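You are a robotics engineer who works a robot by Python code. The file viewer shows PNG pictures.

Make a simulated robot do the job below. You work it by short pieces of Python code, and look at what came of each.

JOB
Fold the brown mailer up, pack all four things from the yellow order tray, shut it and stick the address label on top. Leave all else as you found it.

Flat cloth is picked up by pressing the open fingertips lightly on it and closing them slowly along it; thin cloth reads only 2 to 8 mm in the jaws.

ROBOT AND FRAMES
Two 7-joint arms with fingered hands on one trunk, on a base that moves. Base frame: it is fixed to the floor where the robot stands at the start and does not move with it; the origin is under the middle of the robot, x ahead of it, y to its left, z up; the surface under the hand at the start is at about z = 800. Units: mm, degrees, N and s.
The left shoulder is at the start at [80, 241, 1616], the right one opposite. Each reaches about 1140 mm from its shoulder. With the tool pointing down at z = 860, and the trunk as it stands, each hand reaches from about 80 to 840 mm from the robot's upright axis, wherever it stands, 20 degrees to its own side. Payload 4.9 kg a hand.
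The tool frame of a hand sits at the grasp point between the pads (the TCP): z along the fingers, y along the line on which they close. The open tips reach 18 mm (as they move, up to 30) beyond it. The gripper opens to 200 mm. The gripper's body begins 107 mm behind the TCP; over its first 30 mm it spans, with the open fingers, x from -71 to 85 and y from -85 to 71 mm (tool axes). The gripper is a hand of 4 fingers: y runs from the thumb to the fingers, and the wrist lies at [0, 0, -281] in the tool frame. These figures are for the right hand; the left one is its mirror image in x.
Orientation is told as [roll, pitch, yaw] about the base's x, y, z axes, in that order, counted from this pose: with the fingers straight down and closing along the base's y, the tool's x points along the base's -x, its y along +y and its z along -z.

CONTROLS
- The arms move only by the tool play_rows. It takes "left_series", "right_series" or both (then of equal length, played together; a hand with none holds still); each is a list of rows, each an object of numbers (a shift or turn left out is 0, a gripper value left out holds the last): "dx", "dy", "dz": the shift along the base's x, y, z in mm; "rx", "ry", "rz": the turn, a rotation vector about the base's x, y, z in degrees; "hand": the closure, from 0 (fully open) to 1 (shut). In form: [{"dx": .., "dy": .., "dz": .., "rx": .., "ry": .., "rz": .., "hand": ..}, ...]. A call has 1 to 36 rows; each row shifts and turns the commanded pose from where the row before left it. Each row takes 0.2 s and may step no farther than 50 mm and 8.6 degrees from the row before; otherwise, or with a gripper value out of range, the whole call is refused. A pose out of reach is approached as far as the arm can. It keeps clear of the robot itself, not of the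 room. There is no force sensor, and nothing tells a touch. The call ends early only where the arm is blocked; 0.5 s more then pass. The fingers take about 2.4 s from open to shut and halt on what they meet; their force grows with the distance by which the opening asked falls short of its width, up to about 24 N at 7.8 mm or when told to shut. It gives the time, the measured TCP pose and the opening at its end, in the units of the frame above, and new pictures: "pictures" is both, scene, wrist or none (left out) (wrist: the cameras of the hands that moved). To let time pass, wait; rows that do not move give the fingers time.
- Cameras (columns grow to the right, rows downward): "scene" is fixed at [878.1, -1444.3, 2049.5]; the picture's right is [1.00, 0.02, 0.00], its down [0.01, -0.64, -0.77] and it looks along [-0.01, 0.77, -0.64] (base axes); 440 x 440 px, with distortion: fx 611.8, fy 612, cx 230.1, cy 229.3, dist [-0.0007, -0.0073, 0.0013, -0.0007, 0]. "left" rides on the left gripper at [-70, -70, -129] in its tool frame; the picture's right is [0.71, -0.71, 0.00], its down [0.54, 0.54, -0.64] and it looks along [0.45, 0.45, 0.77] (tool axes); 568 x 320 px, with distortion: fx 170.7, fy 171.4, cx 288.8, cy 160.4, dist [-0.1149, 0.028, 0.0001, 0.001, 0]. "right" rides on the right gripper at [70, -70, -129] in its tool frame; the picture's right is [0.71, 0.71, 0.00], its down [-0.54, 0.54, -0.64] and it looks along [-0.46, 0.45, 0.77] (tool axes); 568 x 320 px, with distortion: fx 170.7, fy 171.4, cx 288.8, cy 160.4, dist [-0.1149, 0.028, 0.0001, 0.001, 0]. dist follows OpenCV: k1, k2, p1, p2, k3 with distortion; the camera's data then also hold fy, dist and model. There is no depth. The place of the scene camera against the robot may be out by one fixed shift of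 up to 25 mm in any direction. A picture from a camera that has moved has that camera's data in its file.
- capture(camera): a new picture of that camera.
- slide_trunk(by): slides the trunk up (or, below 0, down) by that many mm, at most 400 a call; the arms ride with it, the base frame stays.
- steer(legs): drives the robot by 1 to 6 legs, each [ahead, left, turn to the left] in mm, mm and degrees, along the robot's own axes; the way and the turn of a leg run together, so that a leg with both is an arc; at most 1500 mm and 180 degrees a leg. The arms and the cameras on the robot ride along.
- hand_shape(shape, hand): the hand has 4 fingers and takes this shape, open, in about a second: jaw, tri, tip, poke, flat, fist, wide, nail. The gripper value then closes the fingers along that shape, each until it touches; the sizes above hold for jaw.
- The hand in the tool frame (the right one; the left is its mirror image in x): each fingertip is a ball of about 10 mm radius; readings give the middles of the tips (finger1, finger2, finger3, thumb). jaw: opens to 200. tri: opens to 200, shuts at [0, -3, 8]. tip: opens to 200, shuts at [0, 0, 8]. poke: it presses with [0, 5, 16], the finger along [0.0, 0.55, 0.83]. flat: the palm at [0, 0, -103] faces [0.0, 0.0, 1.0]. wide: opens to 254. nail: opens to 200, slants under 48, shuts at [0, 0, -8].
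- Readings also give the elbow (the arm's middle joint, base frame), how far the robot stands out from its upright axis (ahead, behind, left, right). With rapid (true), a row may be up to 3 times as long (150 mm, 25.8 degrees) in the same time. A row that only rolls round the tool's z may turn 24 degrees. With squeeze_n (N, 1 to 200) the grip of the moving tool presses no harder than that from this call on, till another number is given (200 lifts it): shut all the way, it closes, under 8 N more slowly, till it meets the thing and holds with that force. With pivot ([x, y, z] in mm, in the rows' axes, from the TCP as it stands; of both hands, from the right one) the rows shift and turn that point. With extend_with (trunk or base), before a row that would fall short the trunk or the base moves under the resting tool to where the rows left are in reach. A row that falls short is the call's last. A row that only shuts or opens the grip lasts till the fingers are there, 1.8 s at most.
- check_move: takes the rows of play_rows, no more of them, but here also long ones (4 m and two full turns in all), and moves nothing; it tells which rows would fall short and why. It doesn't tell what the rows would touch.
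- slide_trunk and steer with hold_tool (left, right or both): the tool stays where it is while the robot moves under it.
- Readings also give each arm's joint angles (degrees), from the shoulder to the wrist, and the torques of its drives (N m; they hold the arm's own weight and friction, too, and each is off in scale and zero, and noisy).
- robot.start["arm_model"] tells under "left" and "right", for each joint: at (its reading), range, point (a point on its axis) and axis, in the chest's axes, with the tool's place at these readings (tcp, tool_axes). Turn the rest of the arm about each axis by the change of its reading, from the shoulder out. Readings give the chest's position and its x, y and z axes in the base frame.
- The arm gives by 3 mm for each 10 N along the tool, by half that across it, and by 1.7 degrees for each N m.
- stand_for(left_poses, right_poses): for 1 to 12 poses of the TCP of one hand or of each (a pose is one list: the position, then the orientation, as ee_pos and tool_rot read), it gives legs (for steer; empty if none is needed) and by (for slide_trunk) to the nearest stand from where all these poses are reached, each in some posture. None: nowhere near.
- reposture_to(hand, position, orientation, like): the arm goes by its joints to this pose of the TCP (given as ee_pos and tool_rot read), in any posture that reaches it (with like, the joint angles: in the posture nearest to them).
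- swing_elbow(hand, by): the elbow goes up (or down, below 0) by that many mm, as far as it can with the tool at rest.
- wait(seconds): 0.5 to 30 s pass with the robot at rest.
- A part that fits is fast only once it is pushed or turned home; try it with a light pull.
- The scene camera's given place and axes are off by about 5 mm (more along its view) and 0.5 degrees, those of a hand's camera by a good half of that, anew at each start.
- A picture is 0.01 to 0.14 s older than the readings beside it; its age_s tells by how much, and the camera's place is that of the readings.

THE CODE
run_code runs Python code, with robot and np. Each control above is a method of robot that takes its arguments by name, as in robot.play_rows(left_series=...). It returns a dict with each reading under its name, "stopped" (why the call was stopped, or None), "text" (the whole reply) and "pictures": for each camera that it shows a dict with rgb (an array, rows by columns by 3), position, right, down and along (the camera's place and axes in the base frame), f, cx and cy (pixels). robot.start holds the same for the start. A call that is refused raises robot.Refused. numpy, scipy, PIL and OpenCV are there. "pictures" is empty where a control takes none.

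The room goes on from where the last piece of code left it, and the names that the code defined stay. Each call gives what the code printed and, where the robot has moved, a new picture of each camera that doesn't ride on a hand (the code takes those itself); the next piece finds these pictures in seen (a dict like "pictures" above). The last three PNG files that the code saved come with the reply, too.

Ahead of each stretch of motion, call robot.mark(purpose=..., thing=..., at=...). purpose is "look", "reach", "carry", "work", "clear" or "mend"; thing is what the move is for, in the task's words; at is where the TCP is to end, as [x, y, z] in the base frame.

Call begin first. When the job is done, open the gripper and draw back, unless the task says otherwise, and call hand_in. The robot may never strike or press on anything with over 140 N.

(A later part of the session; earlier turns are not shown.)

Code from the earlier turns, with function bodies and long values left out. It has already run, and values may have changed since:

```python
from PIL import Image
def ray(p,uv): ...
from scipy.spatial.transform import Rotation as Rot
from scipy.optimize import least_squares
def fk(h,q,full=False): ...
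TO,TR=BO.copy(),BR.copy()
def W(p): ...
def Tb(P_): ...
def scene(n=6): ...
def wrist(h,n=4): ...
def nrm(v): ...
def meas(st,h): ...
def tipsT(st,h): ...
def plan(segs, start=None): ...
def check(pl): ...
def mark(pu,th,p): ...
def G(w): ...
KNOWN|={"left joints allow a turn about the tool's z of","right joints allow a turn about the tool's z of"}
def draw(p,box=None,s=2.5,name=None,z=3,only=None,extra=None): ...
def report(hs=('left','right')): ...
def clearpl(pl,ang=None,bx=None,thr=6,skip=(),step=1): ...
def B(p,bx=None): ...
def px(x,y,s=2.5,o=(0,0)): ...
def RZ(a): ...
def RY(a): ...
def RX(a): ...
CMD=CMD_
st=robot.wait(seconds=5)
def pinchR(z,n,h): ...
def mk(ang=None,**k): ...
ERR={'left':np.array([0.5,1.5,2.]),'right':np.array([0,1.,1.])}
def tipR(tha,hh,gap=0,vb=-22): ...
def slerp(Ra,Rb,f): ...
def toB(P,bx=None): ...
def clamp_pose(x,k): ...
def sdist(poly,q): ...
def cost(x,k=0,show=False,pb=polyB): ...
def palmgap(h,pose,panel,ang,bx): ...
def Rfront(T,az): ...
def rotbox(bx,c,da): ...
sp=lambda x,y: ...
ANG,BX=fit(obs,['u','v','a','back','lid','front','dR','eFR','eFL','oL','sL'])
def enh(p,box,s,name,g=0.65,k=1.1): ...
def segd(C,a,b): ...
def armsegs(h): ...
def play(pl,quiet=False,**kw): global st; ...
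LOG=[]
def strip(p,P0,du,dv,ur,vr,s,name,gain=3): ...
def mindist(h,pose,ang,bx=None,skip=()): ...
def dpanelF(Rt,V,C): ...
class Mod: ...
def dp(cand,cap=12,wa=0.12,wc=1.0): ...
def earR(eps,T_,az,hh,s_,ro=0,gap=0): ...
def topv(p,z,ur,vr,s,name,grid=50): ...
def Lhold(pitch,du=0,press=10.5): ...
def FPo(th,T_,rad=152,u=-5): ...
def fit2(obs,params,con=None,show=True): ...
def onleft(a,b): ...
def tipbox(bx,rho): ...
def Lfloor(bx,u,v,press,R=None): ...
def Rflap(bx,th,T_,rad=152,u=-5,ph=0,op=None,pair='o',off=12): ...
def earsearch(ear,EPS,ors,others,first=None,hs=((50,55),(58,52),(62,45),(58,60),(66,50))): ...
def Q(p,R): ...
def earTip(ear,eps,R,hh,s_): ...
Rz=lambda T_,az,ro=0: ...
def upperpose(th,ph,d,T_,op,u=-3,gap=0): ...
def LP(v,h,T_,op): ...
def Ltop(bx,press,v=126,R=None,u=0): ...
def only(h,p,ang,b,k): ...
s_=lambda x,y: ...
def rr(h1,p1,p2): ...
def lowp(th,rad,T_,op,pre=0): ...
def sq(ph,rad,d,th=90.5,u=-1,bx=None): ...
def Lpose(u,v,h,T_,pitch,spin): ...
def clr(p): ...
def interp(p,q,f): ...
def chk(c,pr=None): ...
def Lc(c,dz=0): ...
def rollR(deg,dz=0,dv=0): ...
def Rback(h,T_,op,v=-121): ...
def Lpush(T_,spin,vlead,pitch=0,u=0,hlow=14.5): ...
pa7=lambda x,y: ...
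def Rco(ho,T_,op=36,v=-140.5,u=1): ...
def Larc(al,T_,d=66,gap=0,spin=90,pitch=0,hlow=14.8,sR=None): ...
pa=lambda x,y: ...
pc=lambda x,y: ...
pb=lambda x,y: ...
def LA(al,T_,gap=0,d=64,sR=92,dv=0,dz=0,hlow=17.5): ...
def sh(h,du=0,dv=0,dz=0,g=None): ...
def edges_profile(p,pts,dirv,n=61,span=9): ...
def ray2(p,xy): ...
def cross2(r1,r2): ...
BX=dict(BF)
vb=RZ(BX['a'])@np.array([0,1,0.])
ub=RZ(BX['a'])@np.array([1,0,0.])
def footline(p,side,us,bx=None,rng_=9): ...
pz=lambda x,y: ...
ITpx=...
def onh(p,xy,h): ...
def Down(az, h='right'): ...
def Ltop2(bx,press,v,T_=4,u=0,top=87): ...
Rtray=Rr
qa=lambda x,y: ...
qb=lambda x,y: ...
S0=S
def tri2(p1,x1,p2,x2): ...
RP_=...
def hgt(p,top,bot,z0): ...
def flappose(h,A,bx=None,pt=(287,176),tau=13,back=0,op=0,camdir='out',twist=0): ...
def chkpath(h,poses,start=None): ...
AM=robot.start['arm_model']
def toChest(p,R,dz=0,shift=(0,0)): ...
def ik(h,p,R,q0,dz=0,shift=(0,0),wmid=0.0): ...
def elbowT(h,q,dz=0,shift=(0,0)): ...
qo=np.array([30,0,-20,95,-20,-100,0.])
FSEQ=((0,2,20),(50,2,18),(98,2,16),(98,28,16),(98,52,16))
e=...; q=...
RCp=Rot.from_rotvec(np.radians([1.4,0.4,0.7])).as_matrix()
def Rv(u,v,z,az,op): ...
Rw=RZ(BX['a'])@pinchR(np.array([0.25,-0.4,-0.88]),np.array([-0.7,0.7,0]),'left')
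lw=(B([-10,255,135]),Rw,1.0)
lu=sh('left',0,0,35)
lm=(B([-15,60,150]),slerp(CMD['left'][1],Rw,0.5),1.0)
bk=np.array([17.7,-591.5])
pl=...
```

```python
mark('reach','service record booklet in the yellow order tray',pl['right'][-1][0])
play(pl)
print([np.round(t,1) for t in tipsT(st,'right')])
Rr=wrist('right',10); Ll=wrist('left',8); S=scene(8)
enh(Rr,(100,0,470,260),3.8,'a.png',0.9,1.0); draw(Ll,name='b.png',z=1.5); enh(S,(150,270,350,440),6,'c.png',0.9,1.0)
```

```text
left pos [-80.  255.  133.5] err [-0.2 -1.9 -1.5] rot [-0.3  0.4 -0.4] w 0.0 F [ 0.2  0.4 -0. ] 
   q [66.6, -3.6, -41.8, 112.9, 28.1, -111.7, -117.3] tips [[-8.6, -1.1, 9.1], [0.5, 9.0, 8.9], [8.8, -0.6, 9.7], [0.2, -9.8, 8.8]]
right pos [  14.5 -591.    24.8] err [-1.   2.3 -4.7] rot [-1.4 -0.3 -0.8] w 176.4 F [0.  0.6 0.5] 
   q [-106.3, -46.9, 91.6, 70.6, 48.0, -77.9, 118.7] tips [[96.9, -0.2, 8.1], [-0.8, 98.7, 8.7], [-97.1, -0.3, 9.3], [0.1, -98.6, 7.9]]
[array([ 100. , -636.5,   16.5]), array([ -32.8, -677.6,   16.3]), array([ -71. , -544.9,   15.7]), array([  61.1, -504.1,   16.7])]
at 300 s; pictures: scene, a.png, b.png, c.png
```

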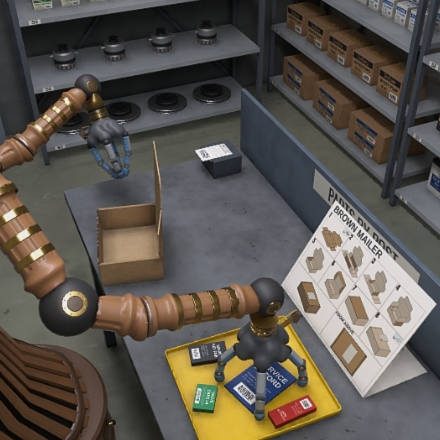

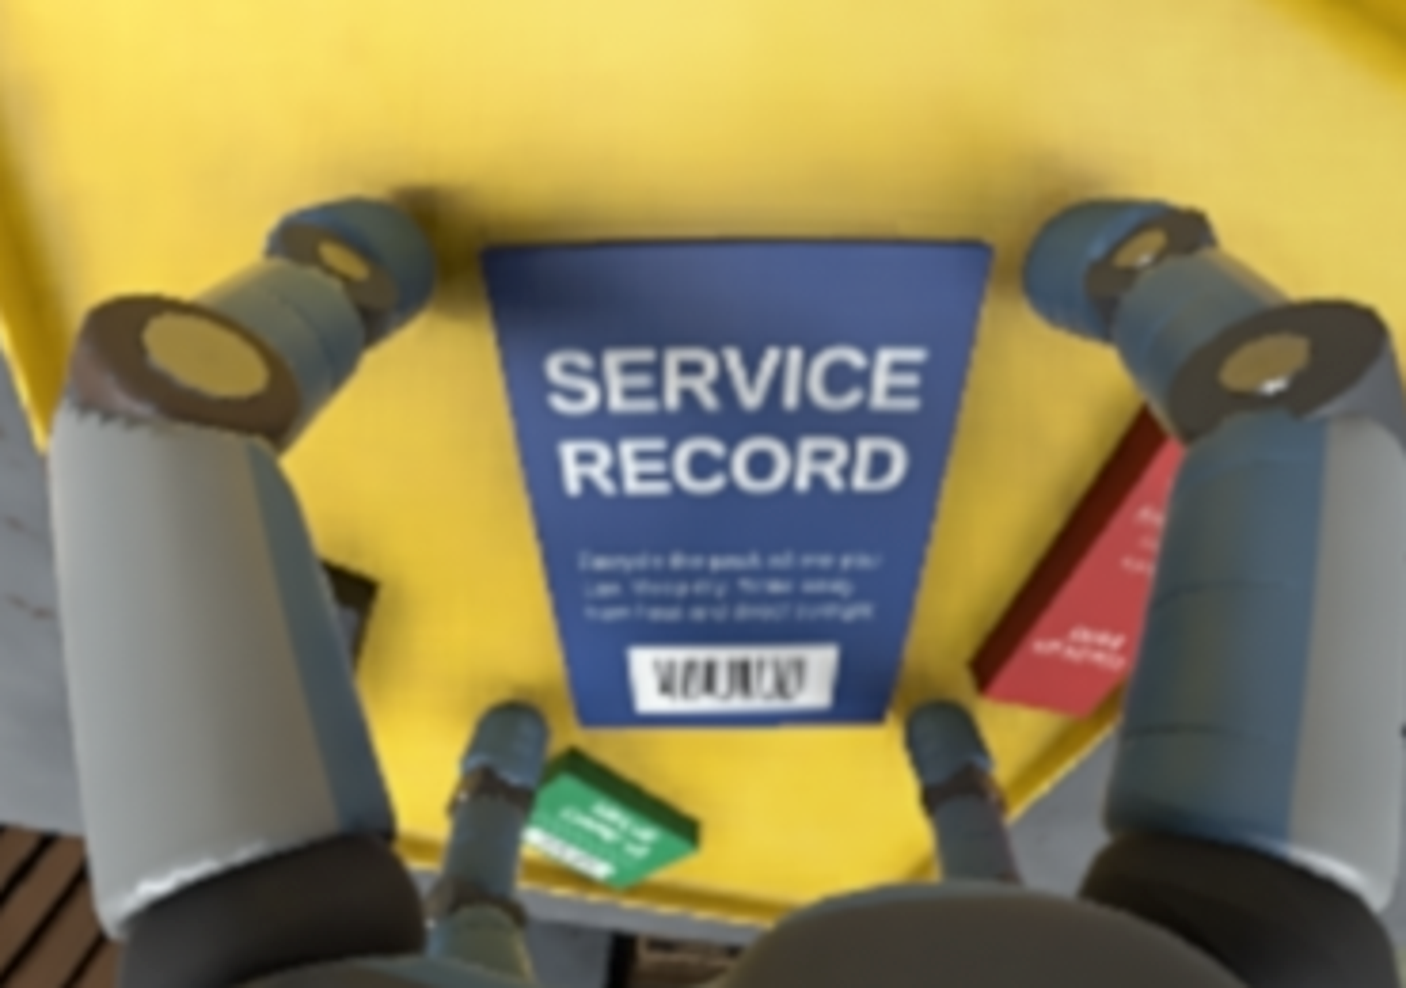

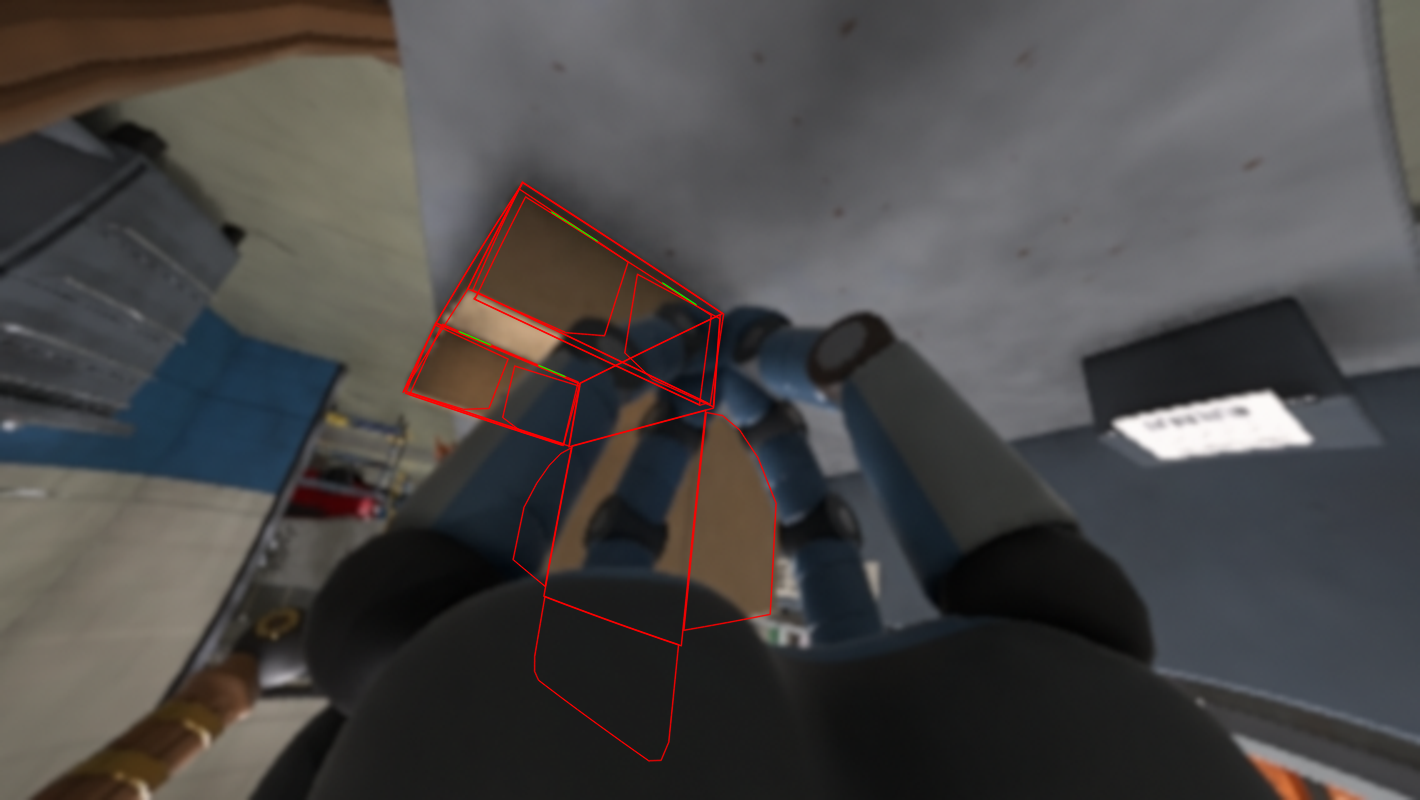

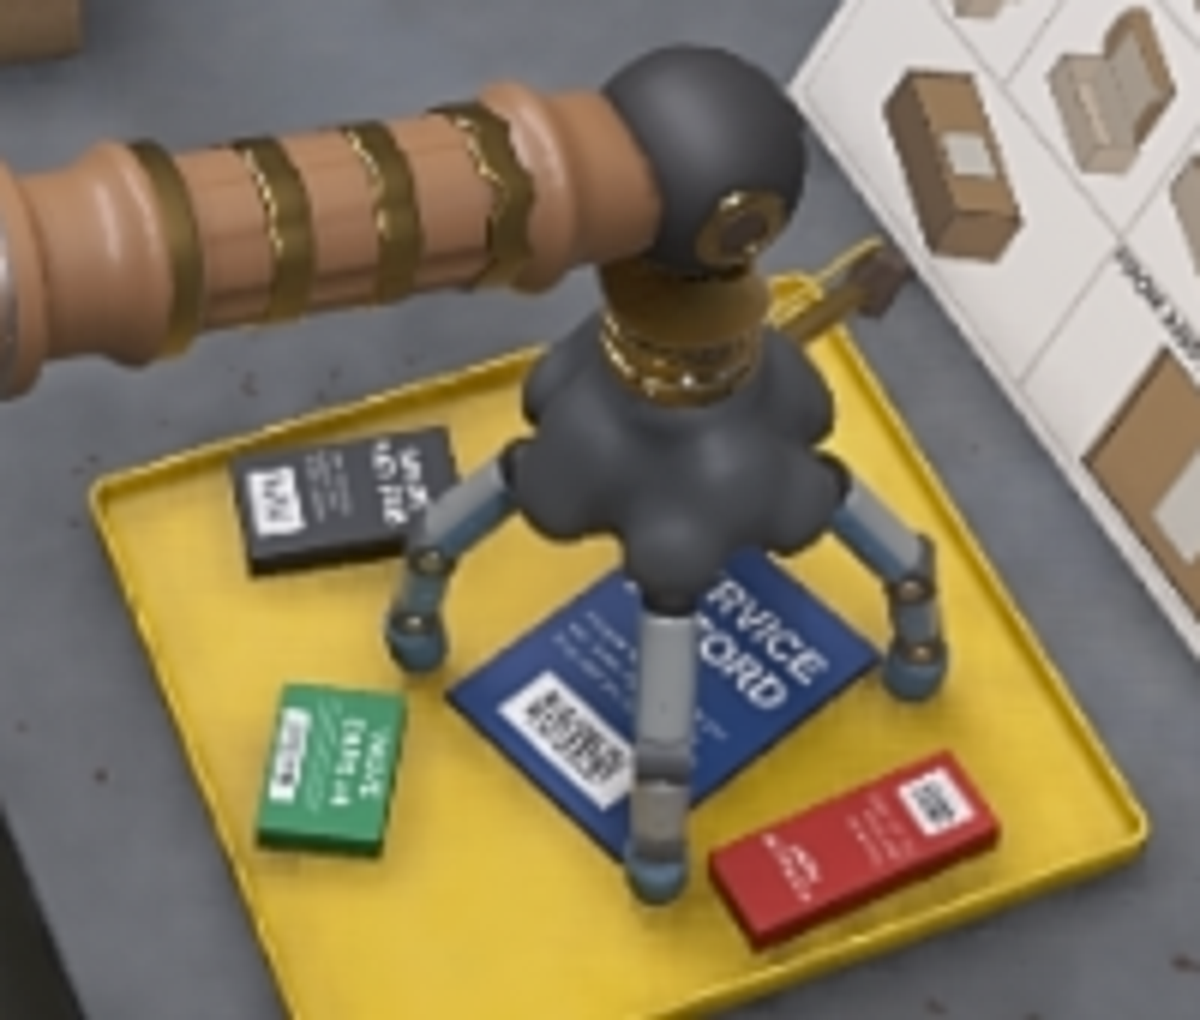

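```python
qc=lambda x,y: px(x,y,3.8,(100,0))
cs=[qc(483,256),qc(993,252),qc(885,720),qc(580,726)]
for j in range(4): print(tri2(Rr,cs[j],Rtray,RP_['book'][j]),tri2(Rr,cs[j],S0,pz(*ITpx['book'][0][j])))
for z in (6,8,10):
    P=np.array([onh(Rr,x,z) for x in cs]); print(z,np.round(P.mean(0),1),np.round([np.linalg.norm(P[j]-P[(j+1)%4]) for j in range(4)],1),[round(float(np.degrees(np.arctan2(*(P[(j+1)%4]-P[j])[1::-1]))),1) for j in range(4)])
print(np.round(Rr['rgb'][56:72,280:300].mean(1)).astype(int).tolist(), np.round(Tb(Rr['position']),1))
us=list(range(-76,30,7)); print('R',footline(Ll,'R',us,rng_=14)); print('L',list(range(-76,80,7)),footline(S,'L',list(range(-76,80,7)),rng_=14))
a4=strip(S,B([0,122,3]),ub,-vb,(-90,90),(-18,18),7,None,3); a5=strip(Ll,B([0,-122,3]),ub,vb,(-90,90),(-18,18),7,None,3)
Image.fromarray(np.vstack([a4,a5])).save('a.png')
```

```text
(array([  70.3, -520.9,    1.5]), array([ 1.6,  1.6, -0. ])) (array([  71.6, -522.2,    6.3]), array([-2.7,  4.2,  1.9]))
(array([ 103.6, -614.2,   26.7]), array([-0.1,  0. , -0. ])) (array([ 102.8, -620.6,   11.6]), array([-3.5,  1.6, -0.5]))
(array([ -35.2, -663.8,    7.2]), array([-0.7,  1.2, -0.1])) (array([ -35.1, -663.7,    7.3]), array([-3.6,  3.7,  1. ]))
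(array([ -69. , -564.9,    6.1]), array([ 0. ,  1.7, -0.1])) (array([ -70.7, -564.9,    4.7]), array([-1.3,  2.8,  1.5]))
6 [  17.1 -593.7    6. ] [105.5 145.1 105.  147. ] [-72.9, -163.3, 108.2, 16.9]
8 [  18.4 -593.2    8. ] [104.1 143.  103.5 145. ] [-72.9, -163.3, 108.2, 16.9]
10 [  19.7 -592.8   10. ] [102.6 141.  102.1 142.9] [-72.9, -163.3, 108.2, 16.9]
[[179, 151, 72], [172, 146, 70], [166, 141, 68], [163, 138, 69], [160, 137, 72], [144, 124, 71], [100, 87, 57], [61, 59, 59], [58, 66, 91], [66, 80, 117], [70, 85, 125], [70, 85, 126], [69, 84, 125], [69, 84, 124], [68, 83, 123], [68, 83, 123]] [ 110.1 -561.4  150.9]
R [-6.3, -1.3, -0.3, -2.3, -1.5, -3.3, -2.8, -1.5, -2.0, -2.3, -1.5, -0.5, -2.8, -2.8, -0.7, 4.1]
L [-76, -69, -62, -55, -48, -41, -34, -27, -20, -13, -6, 1, 8, 15, 22, 29, 36, 43, 50, 57, 64, 71, 78] [-2.7, -2.7, -3.5, -4.3, -4.3, -4.5, -4.8, -5.1, -5.0, -4.8, -3.5, -4.1, -5.0, -4.4, -3.4, -4.0, -4.9, -4.4, -3.2, -3.7, -3.9, -1.8, -2.0]
at 300 s; pictures: a.png
```

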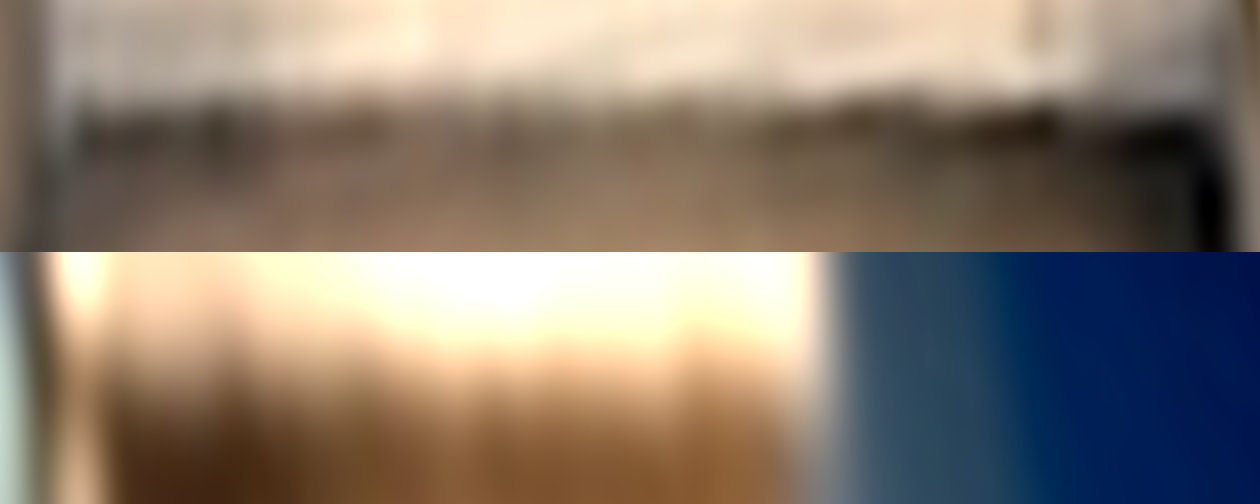

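```python
ERR['right']=np.array([0.5,-2.3,4.7])
bk=np.array([17,-593.3])
t=Rv(*bk,16,17,176)
mark('reach','service record booklet in the yellow order tray',t[0])
play(plan([dict(right=t,n=2)]))
print([np.round(t,1) for t in tipsT(st,'right')])
```

```text
EXTRA {'right hand out of reach, approached as far as the arm can': 'row 1 (row 1: joint 1 at its end (1 is at the shoulder); short by 5.0 mm and 0.0 degrees)'}
LINE right hand out of reach, approached as far as the arm can: row 1 (row 1: joint 1 at its end (1 is at the shoulder); short by 5.0 mm and 0.0 degrees)
left pos [-79.5 255.1 133.2] err [ 0.3 -1.8 -1.8] rot [-0.3  0.4 -0.3] w 0.0 F [-0.2  0.4  0.3] 
   q [66.6, -3.6, -41.9, 112.9, 28.0, -111.6, -117.2] tips [[-8.6, -1.1, 9.1], [0.5, 9.0, 8.9], [8.8, -0.6, 9.7], [0.2, -9.8, 8.8]]
right pos [  15.5 -590.2   25.7] err [-2.   5.4  5. ] rot [-1.5 -0.4 -0.8] w 176.4 F [ 0.3  0.3 -3.3] 
   q [-106.0, -46.9, 91.5, 71.1, 48.0, -78.1, 118.8] tips [[96.9, -0.2, 8.1], [-0.8, 98.7, 8.7], [-97.1, -0.3, 9.3], [0.1, -98.6, 7.9]]
[array([ 101. , -635.8,   17.6]), array([ -31.8, -676.9,   17.2]), array([ -70. , -544.2,   16.4]), array([  62.1, -503.3,   17.6])]
at 301 s; pictures: scene
```

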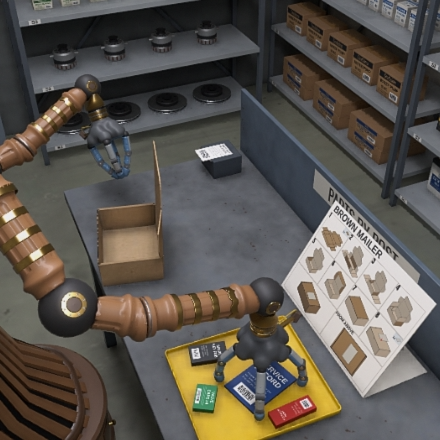

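```python
p,R=meas(st,'right'); q=np.array(st['right_joint angles'],float)
def ikq1(h,p,R,q1,q0,dz=0):
    P_,R_=toChest(p,R,dz)
    def f(x):
        a,b=fk(h,np.r_[q1,x]); return np.r_[a-P_,300*Rot.from_matrix(b@R_.T).as_rotvec()]
    s=least_squares(f,q0[1:]); return np.r_[q1,s.x],np.linalg.norm(s.fun)
for q1 in (-106,-100,-90,-80,-60,-40,-20,0,20,40):
    q,e=ikq1('right',p,R,q1,q); print(np.round(q),round(e,1),np.round(elbowT('right',q)))
print(Tb(np.array(st['right_elbow'])))
```

```text
[-106.  -48.   90.   71.   49.  -77.  120.] 3.9 [-387. -568.  424.]
[-100.  -44.   90.   77.   45.  -77.  119.] 26.4 [-423. -562.  406.]
[-90. -37.  90.  85.  37. -78. 115.] 62.3 [-476. -532.  370.]
[-80. -28.  90.  92.  27. -80. 109.] 93.1 [-513. -475.  331.]
[-60.  -2.  90.  98.   2. -82.  88.] 124.1 [-488. -296.  279.]
[-40.  25.  90.  93. -25. -80.  67.] 100.4 [-345. -173.  321.]
[-20.  42.  90.  80. -43. -77.  55.] 36.9 [-218. -198.  397.]
[  0.  74. 128.  70. -86. -49.  41.] 0.0 [ -94. -296.  578.]
[  20.   88.  163.   70. -135.  -25.   56.] 0.0 [-103. -428.  669.]
[  40.   88.  193.   70. -216.  -23.  112.] 0.0 [-170. -543.  674.]
[-387.3 -563.1  422. ]
at 301 s; pictures: none, as the robot has not moved
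```

```python
p,R=meas(st,'right'); CMD['right'][0]=p+np.array([1,-2.3,4.7])
def trunk(by,**kw):
    global st
    c0=np.array(st['chest position']); st=robot.slide_trunk(by=by,**kw); LOG.append(st['text']); d=np.array(st['chest position'])-c0
    ht=kw.get('hold_tool')
    for h in CMD:
        if ht not in (h,'both'): CMD[h][0]=CMD[h][0]+TR.T@d
    print('trunk moved',d,st['stopped'])
mark('reach','service record booklet in the yellow order tray',p-[0,0,9])
trunk(-9); report()
print([np.round(t,1) for t in tipsT(st,'right')])
```

```text
trunk moved [-2.6  0.8 -8.2] None
left pos [-80.1 257.5 124.9] err [ 1.7 -1.3 -1.9] rot [-0.3  0.4 -0.3] w 0.0 F [ 0.3  0.2 -0.1] 
   q [66.7, -3.6, -42.0, 112.7, 27.9, -111.5, -117.3] tips [[-8.6, -1.1, 9.1], [0.5, 9.0, 8.9], [8.8, -0.6, 9.7], [0.2, -9.8, 8.8]]
right pos [  15.8 -590.5   21.4] err [ 1.4  0.2 -0.8] rot [-1.6 -0.4 -0.7] w 176.7 F [  2.1  -0.  -15.1] 
   q [-106.2, -47.2, 91.5, 71.0, 48.2, -78.2, 118.8] tips [[96.9, -0.2, 8.1], [-0.8, 98.7, 8.7], [-100.2, 0.6, 7.6], [0.1, -98.6, 7.9]]
[array([ 101.4, -635.9,   13.5]), array([ -31.3, -677.2,   13. ]), array([ -72.9, -543.9,   13.6]), array([  62.3, -503.5,   13.2])]
at 302 s; pictures: scene
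```

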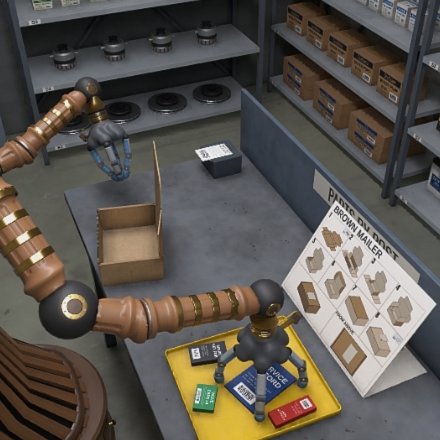

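```python
def grip(h,g,**kw):
    global st
    st=robot.play_rows(**{h+'_series':[dict(hand=float(g))]},**kw); LOG.append(st['text']); CMD[h][2]=g
    extra={k:v for k,v in st.items() if k not in KNOWN}
    if extra: print('EXTRA',extra)
    report((h,)); print([np.round(t,1) for t in tipsT(st,h)])
grip('right',1.0,squeeze_n=12)
Rr=wrist('right',6); enh(Rr,(100,0,470,260),3.8,'a.png',0.9,1.0)
```

```text
right pos [  16.2 -590.3   21.1] err [ 1.8  0.4 -1.1] rot [-1.5 -0.4 -0.7] w 169.2 F [  0.4   0.1 -12.3] 
   q [-106.2, -47.2, 91.6, 70.9, 48.3, -78.2, 118.7] tips [[93.9, -0.8, 7.1], [0.2, 94.8, 8.1], [-96.1, 0.1, 7.7], [0.0, -94.3, 8.2]]
[array([  99.5, -633.8,   14. ]), array([ -28.2, -674.1,   13.2]), array([ -68.6, -545.2,   13.4]), array([  60.6, -507.1,   12.7])]
at 303 s; pictures: scene, a.png
```

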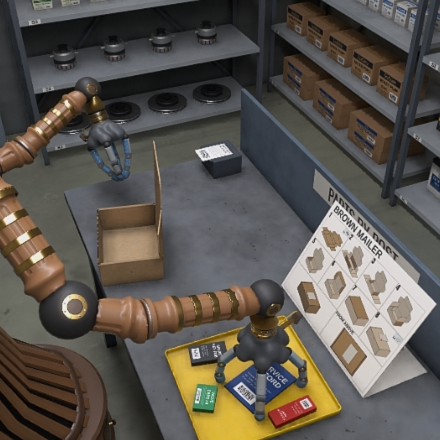

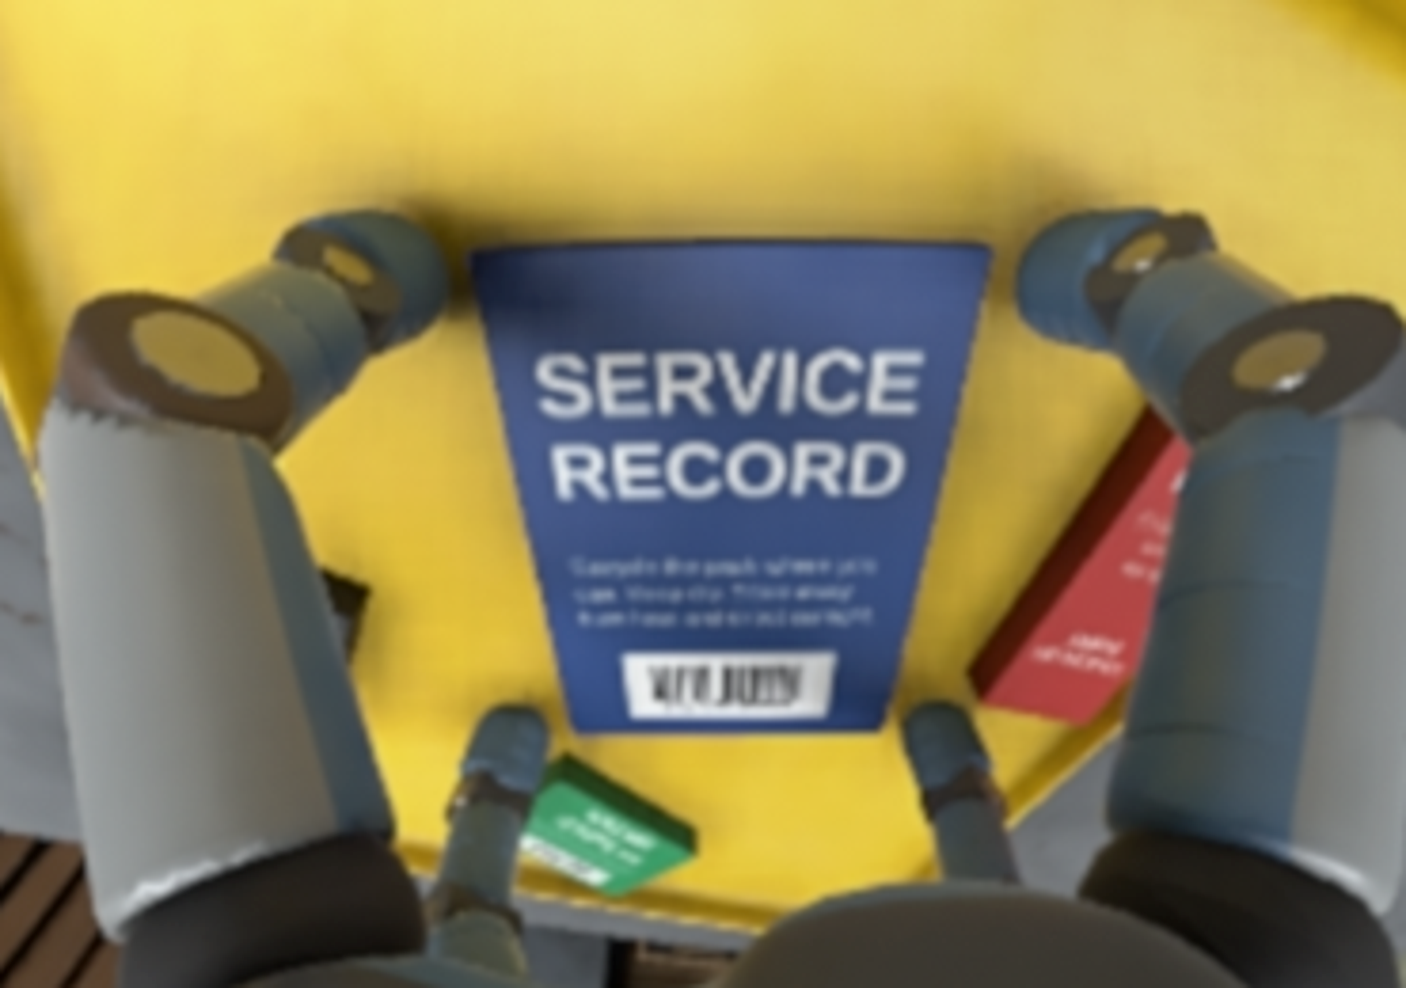

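```python
t=(CMD['right'][0]+[0,0,3.0],CMD['right'][1],1.0)
play(plan([dict(right=t,n=1),dict(right=t,n=2)]),squeeze_n=16)
print([np.round(t,1) for t in tipsT(st,'right')])
Rr=wrist('right',6); enh(Rr,(100,0,470,260),3.8,'a.png',0.9,1.0)
```

```text
left pos [-79.9 257.3 125.2] err [ 1.9 -1.5 -1.6] rot [-0.3  0.4 -0.3] w 0.0 F [ 0.3 -0.  -0.5] 
   q [66.7, -3.6, -41.9, 112.8, 27.9, -111.6, -117.3] tips [[-8.6, -1.1, 9.1], [0.5, 9.0, 8.9], [8.8, -0.6, 9.7], [0.2, -9.8, 8.8]]
right pos [  16.6 -590.6   23. ] err [ 2.2  0.1 -2.2] rot [-1.6 -0.4 -0.7] w 150.6 F [ 0.5  1.2 -7.4] 
   q [-106.0, -47.2, 91.5, 71.4, 48.2, -78.4, 119.0] tips [[83.3, 0.8, 7.3], [0.0, 84.5, 7.9], [-86.0, -0.2, 8.3], [0.5, -87.5, 8.1]]
[array([  89.8, -630.5,   15.8]), array([ -23.1, -665.2,   15.4]), array([ -59.2, -550. ,   14.5]), array([  58.2, -513.7,   14.6])]
at 304 s; pictures: scene, a.png
```

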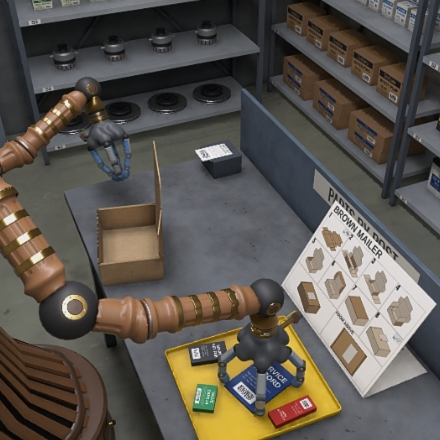

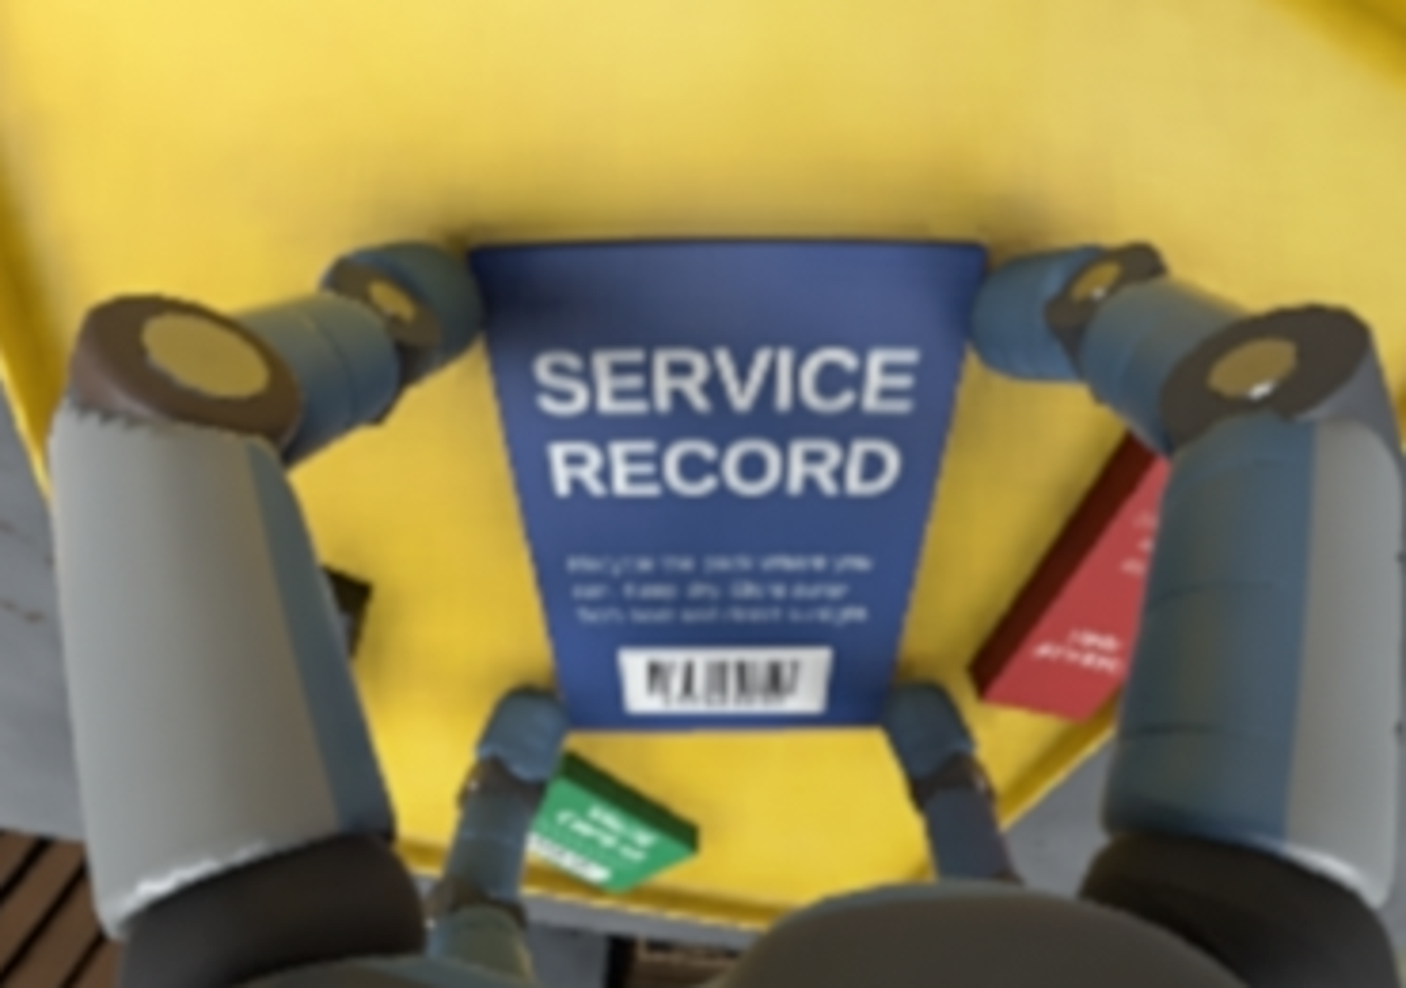

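```python
t=(CMD['right'][0]+[-2,2,26.0],CMD['right'][1],1.0)
mark('carry','service record booklet',t[0])
play(plan([dict(right=t,v=7)]))
print([np.round(t,1) for t in tipsT(st,'right')])
Rr=wrist('right',6); enh(Rr,(100,0,470,260),3.8,'a.png',0.9,1.0); S=scene(4); enh(S,(150,270,350,440),6,'c.png',0.9,1.0)
```

```text
left pos [-79.7 257.  125.1] err [ 2.1 -1.8 -1.7] rot [-0.3  0.4 -0.3] w 0.0 F [ 0.1  0.3 -0.2] 
   q [66.7, -3.6, -41.9, 112.8, 27.9, -111.6, -117.3] tips [[-8.6, -1.1, 9.1], [0.5, 9.0, 8.9], [8.8, -0.6, 9.7], [0.2, -9.8, 8.8]]
right pos [  13.9 -588.    46.1] err [ 1.4  0.8 -5.1] rot [-1.6 -0.4 -0.7] w 120.5 F [-0.3  0.7 -1.1] 
   q [-104.2, -47.8, 91.4, 75.6, 48.3, -81.2, 120.3] tips [[61.1, -0.6, 6.8], [5.4, 72.2, 8.2], [-73.0, -5.0, 8.0], [0.4, -71.6, 8.2]]
[array([  68.1, -616.2,   39.4]), array([ -15.3, -654.2,   38.2]), array([ -48.2, -549.2,   38. ]), array([  47.9, -525. ,   37.7])]
at 306 s; pictures: scene, a.png, c.png
```

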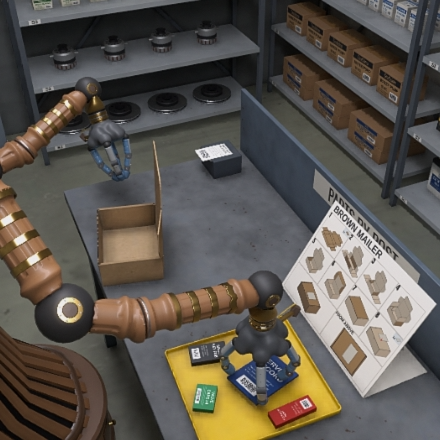

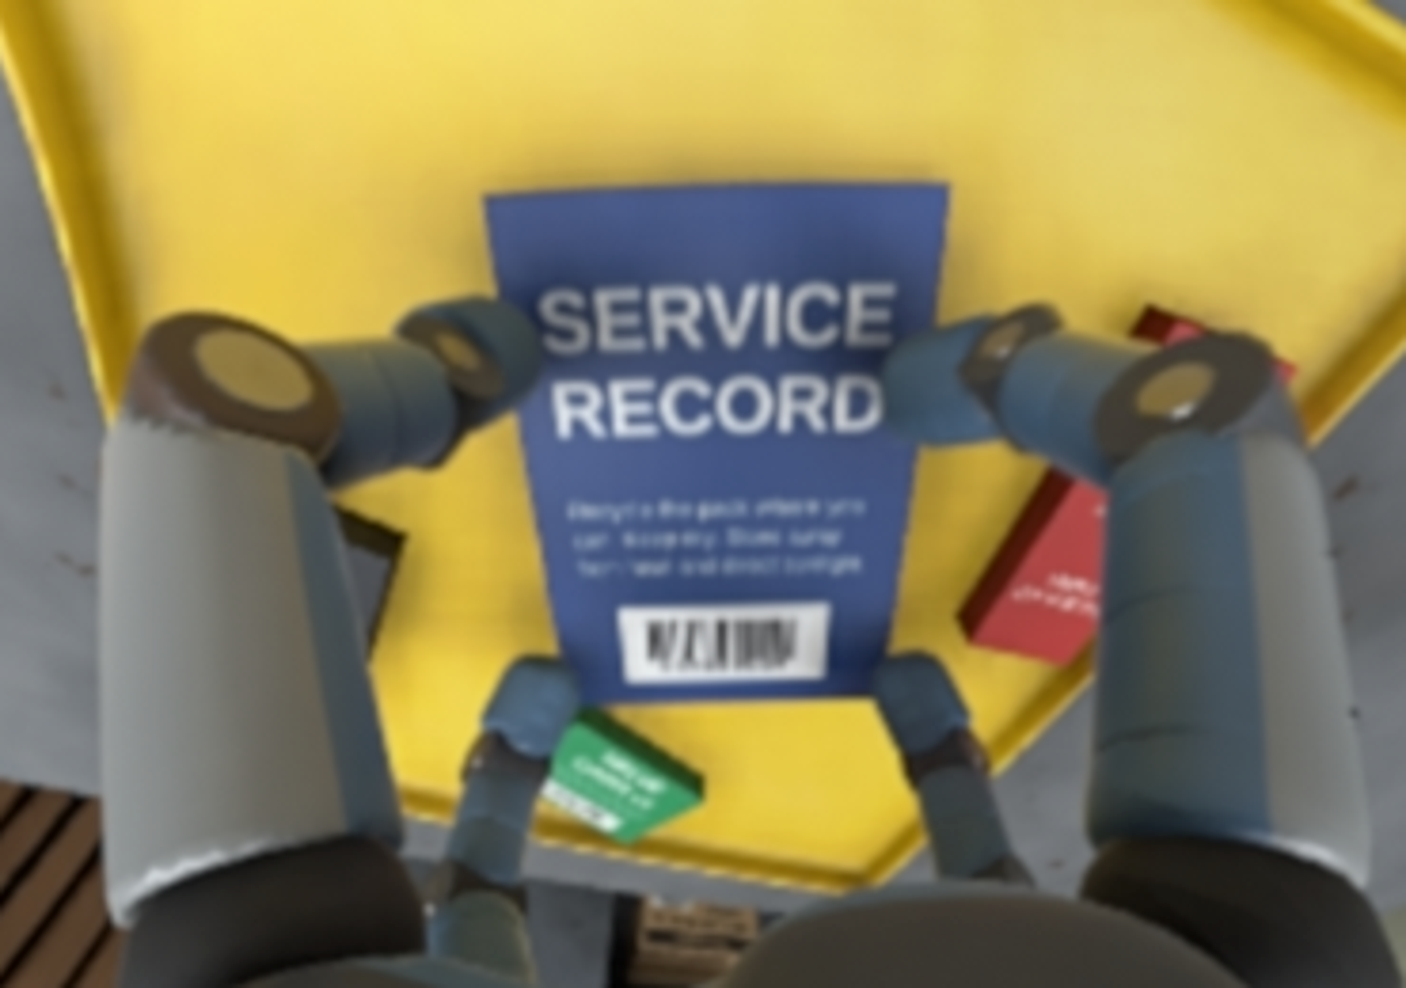

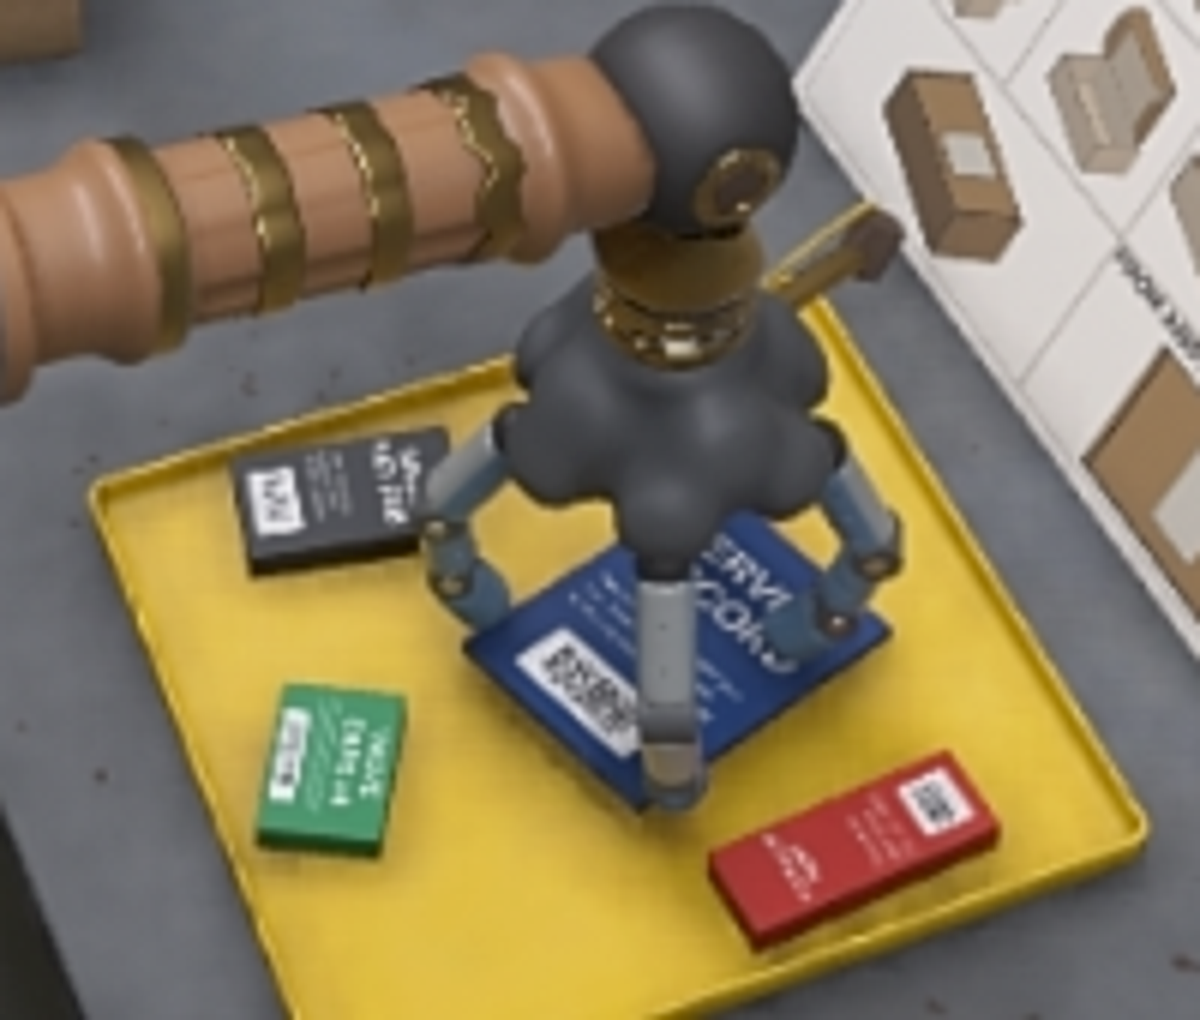

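```python
Rr=wrist('right',10); S=scene(8)
pw=[qc(484,196),qc(950,185),None,None]
sc_=lambda x,y: px(x,y,6,(150,270))
def fitrect(obs,x0,size):
    a_,b_=size; loc=np.array([[a_/2,b_/2,0],[a_/2,-b_/2,0],[-a_/2,-b_/2,0],[-a_/2,b_/2,0]])
    def pts(x): return x[:3]+loc@(RZ(x[3])@RY(x[4])@RX(x[5])).T
    def f(x):
        P=pts(x); r=[]
        for p,i,xy in obs:
            d=ray(p,xy)[0]@TR; c=Tb(p['position'])
            if isinstance(i,tuple):
                n=nrm(np.cross(P[i[0]]-c,P[i[1]]-c)); r.append(d@n*p['f'])
            else: r+=list(np.cross(d,P[i]-c)*p['f']/np.linalg.norm(P[i]-c))
        return r
    s=least_squares(f,x0); print(np.round(s.x,1),np.round(s.fun,1)); return s.x,pts(s.x)
obs=[(Rr,0,pw[0]),(Rr,1,pw[1]),(Rr,(2,3),qc(620,701)),(Rr,(2,3),qc(860,696)),(Rr,(0,3),qc(556,640)),(Rr,(1,2),qc(893,635)),(S,1,sc_(893,628)),(S,3,sc_(464,646)),(S,2,sc_(640,806))]
x,P=fitrect(obs,[17,-593,20,17,0,0],(147,105)); print(np.round(P,1))
enh(Rr,(200,140,380,210),8,'a.png',0.8,1.0); enh(S,(215,345,310,415),14,'c.png',0.8,1.0); enh(Rr,(195,60,390,135),7,'b.png',0.8,1.0)
```

```text
[  24.8 -586.1   16.6   17.6    7.1   -1.8] [ 0.8 -0.1 -0.2  0.1 -0.3  0.1 -0.2  1.4 -0.2 -0.7 -1.4 -0.3 -0.8 -0.9  0.2 -0.1 -1.2 -0.2 -0.5]
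[[  78.3 -514.1    5.8]
 [ 110.4 -614.     9.2]
 [ -28.6 -658.1   27.4]
 [ -60.7 -558.1   24.1]]
at 309 s; pictures: a.png, c.png, b.png
```

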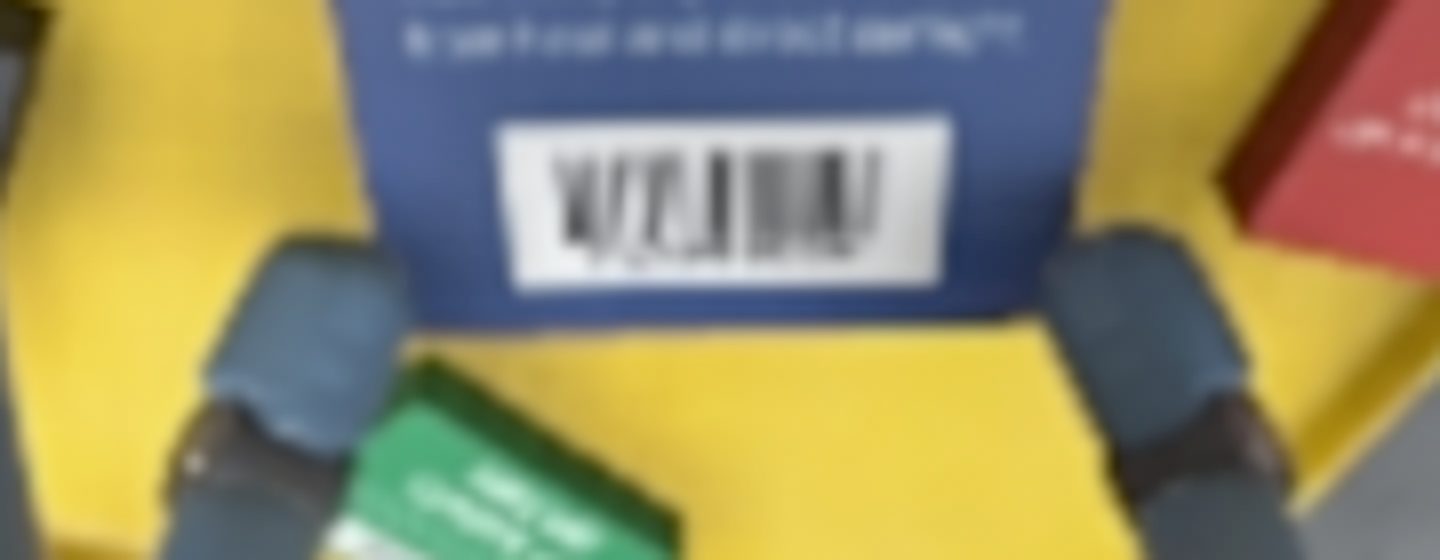

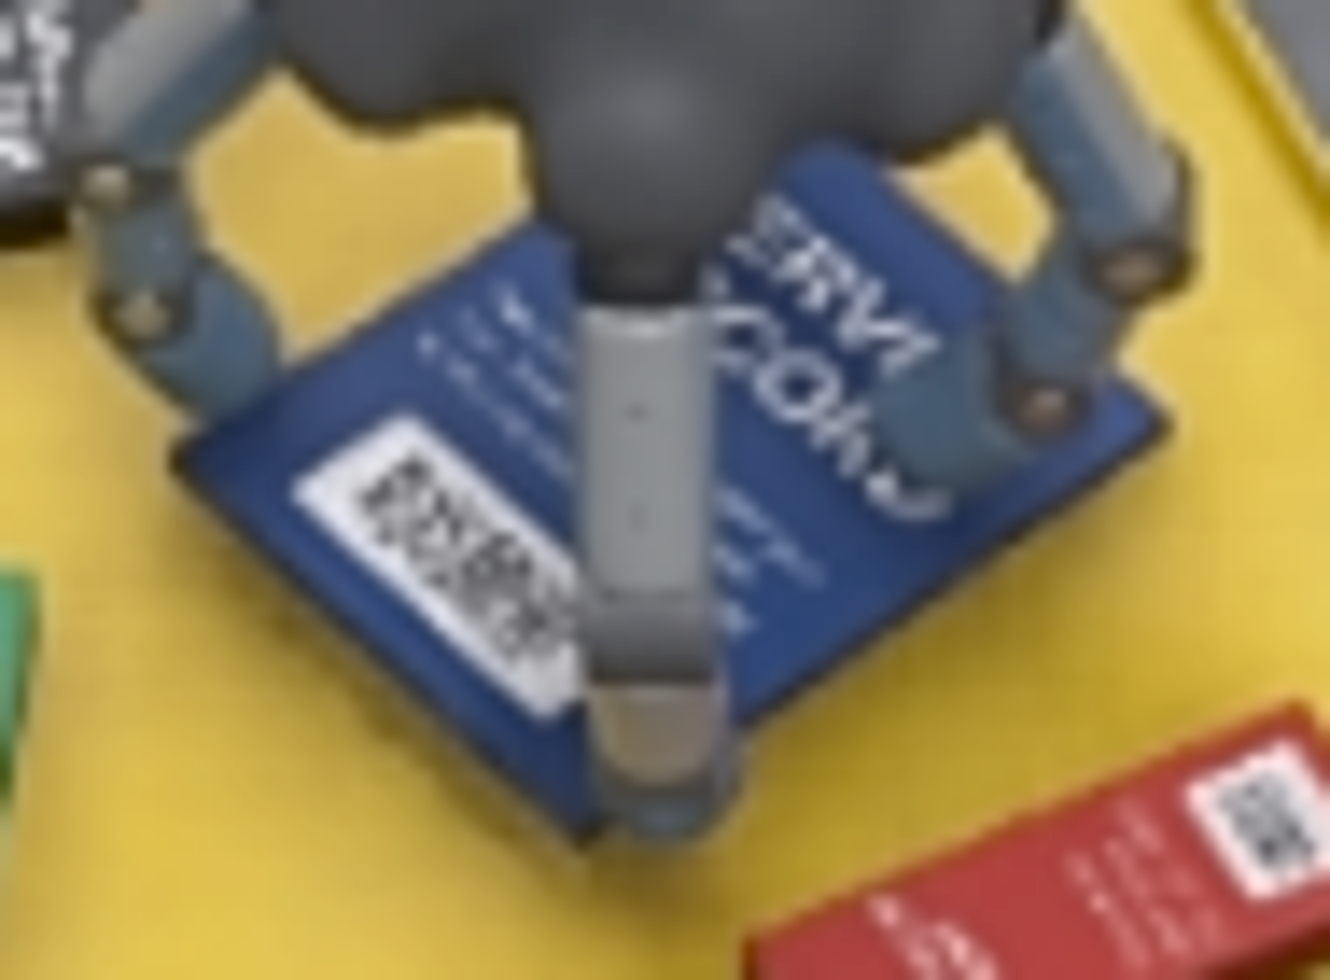

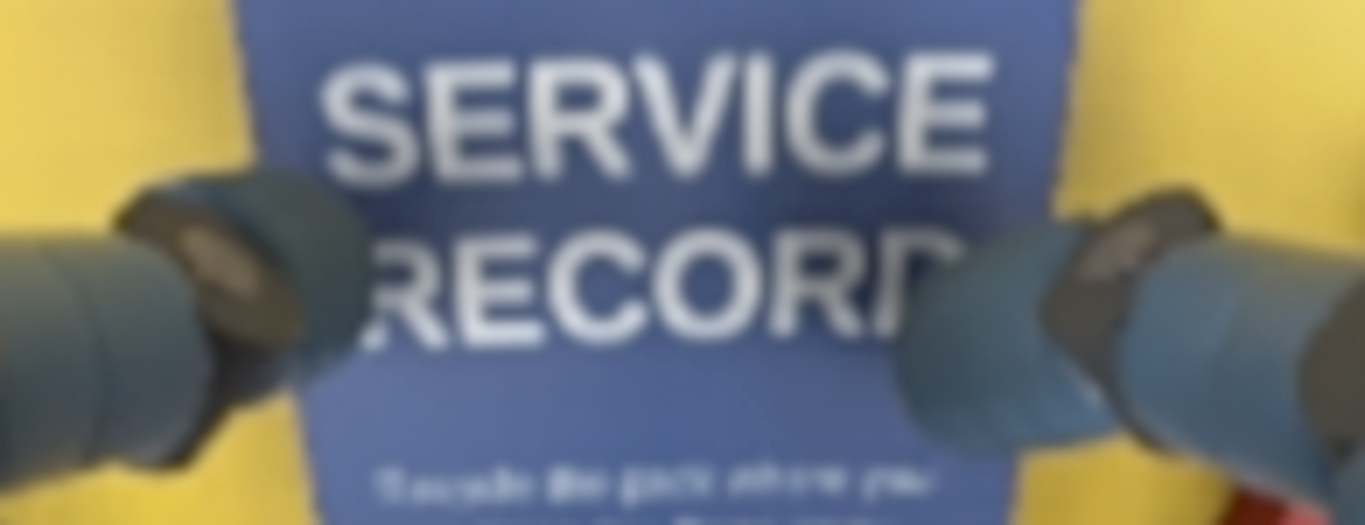

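```python
st=robot.wait(seconds=0.5); report()
print([np.round(t,1) for t in tipsT(st,'right')], CMD['right'][0], CMD['right'][2])
Rr=wrist('right',8); S=scene(8)
enh(Rr,(100,0,470,260),3.8,'a.png',0.9,1.0); enh(S,(150,270,350,440),6,'c.png',0.9,1.0)
```

```text
left pos [-79.7 257.1 125. ] err [ 2.1 -1.7 -1.8] rot [-0.3  0.4 -0.3] w 0.0 F [0.  0.4 0.2] 
   q [66.7, -3.6, -41.9, 112.8, 27.9, -111.6, -117.3] tips [[-8.6, -1.1, 9.1], [0.5, 9.0, 8.9], [8.8, -0.6, 9.7], [0.2, -9.8, 8.8]]
right pos [  14.1 -587.7   45.9] err [ 1.6  1.  -5.3] rot [-1.6 -0.3 -0.7] w 109.7 F [-0.1  0.2 -2.4] 
   q [-104.3, -47.9, 91.4, 75.5, 48.3, -81.2, 120.3] tips [[50.9, -0.3, 4.7], [9.1, 68.4, 7.4], [-69.1, -8.3, 7.9], [-0.4, -63.7, 6.4]]
[array([  59.2, -611.4,   41.2]), array([ -10. , -652.4,   38.7]), array([ -43. , -547.9,   38. ]), array([  43.7, -531.3,   39.3])] [  12.5 -588.7   51.2] 1.0
at 312 s; pictures: scene, a.png, c.png
```

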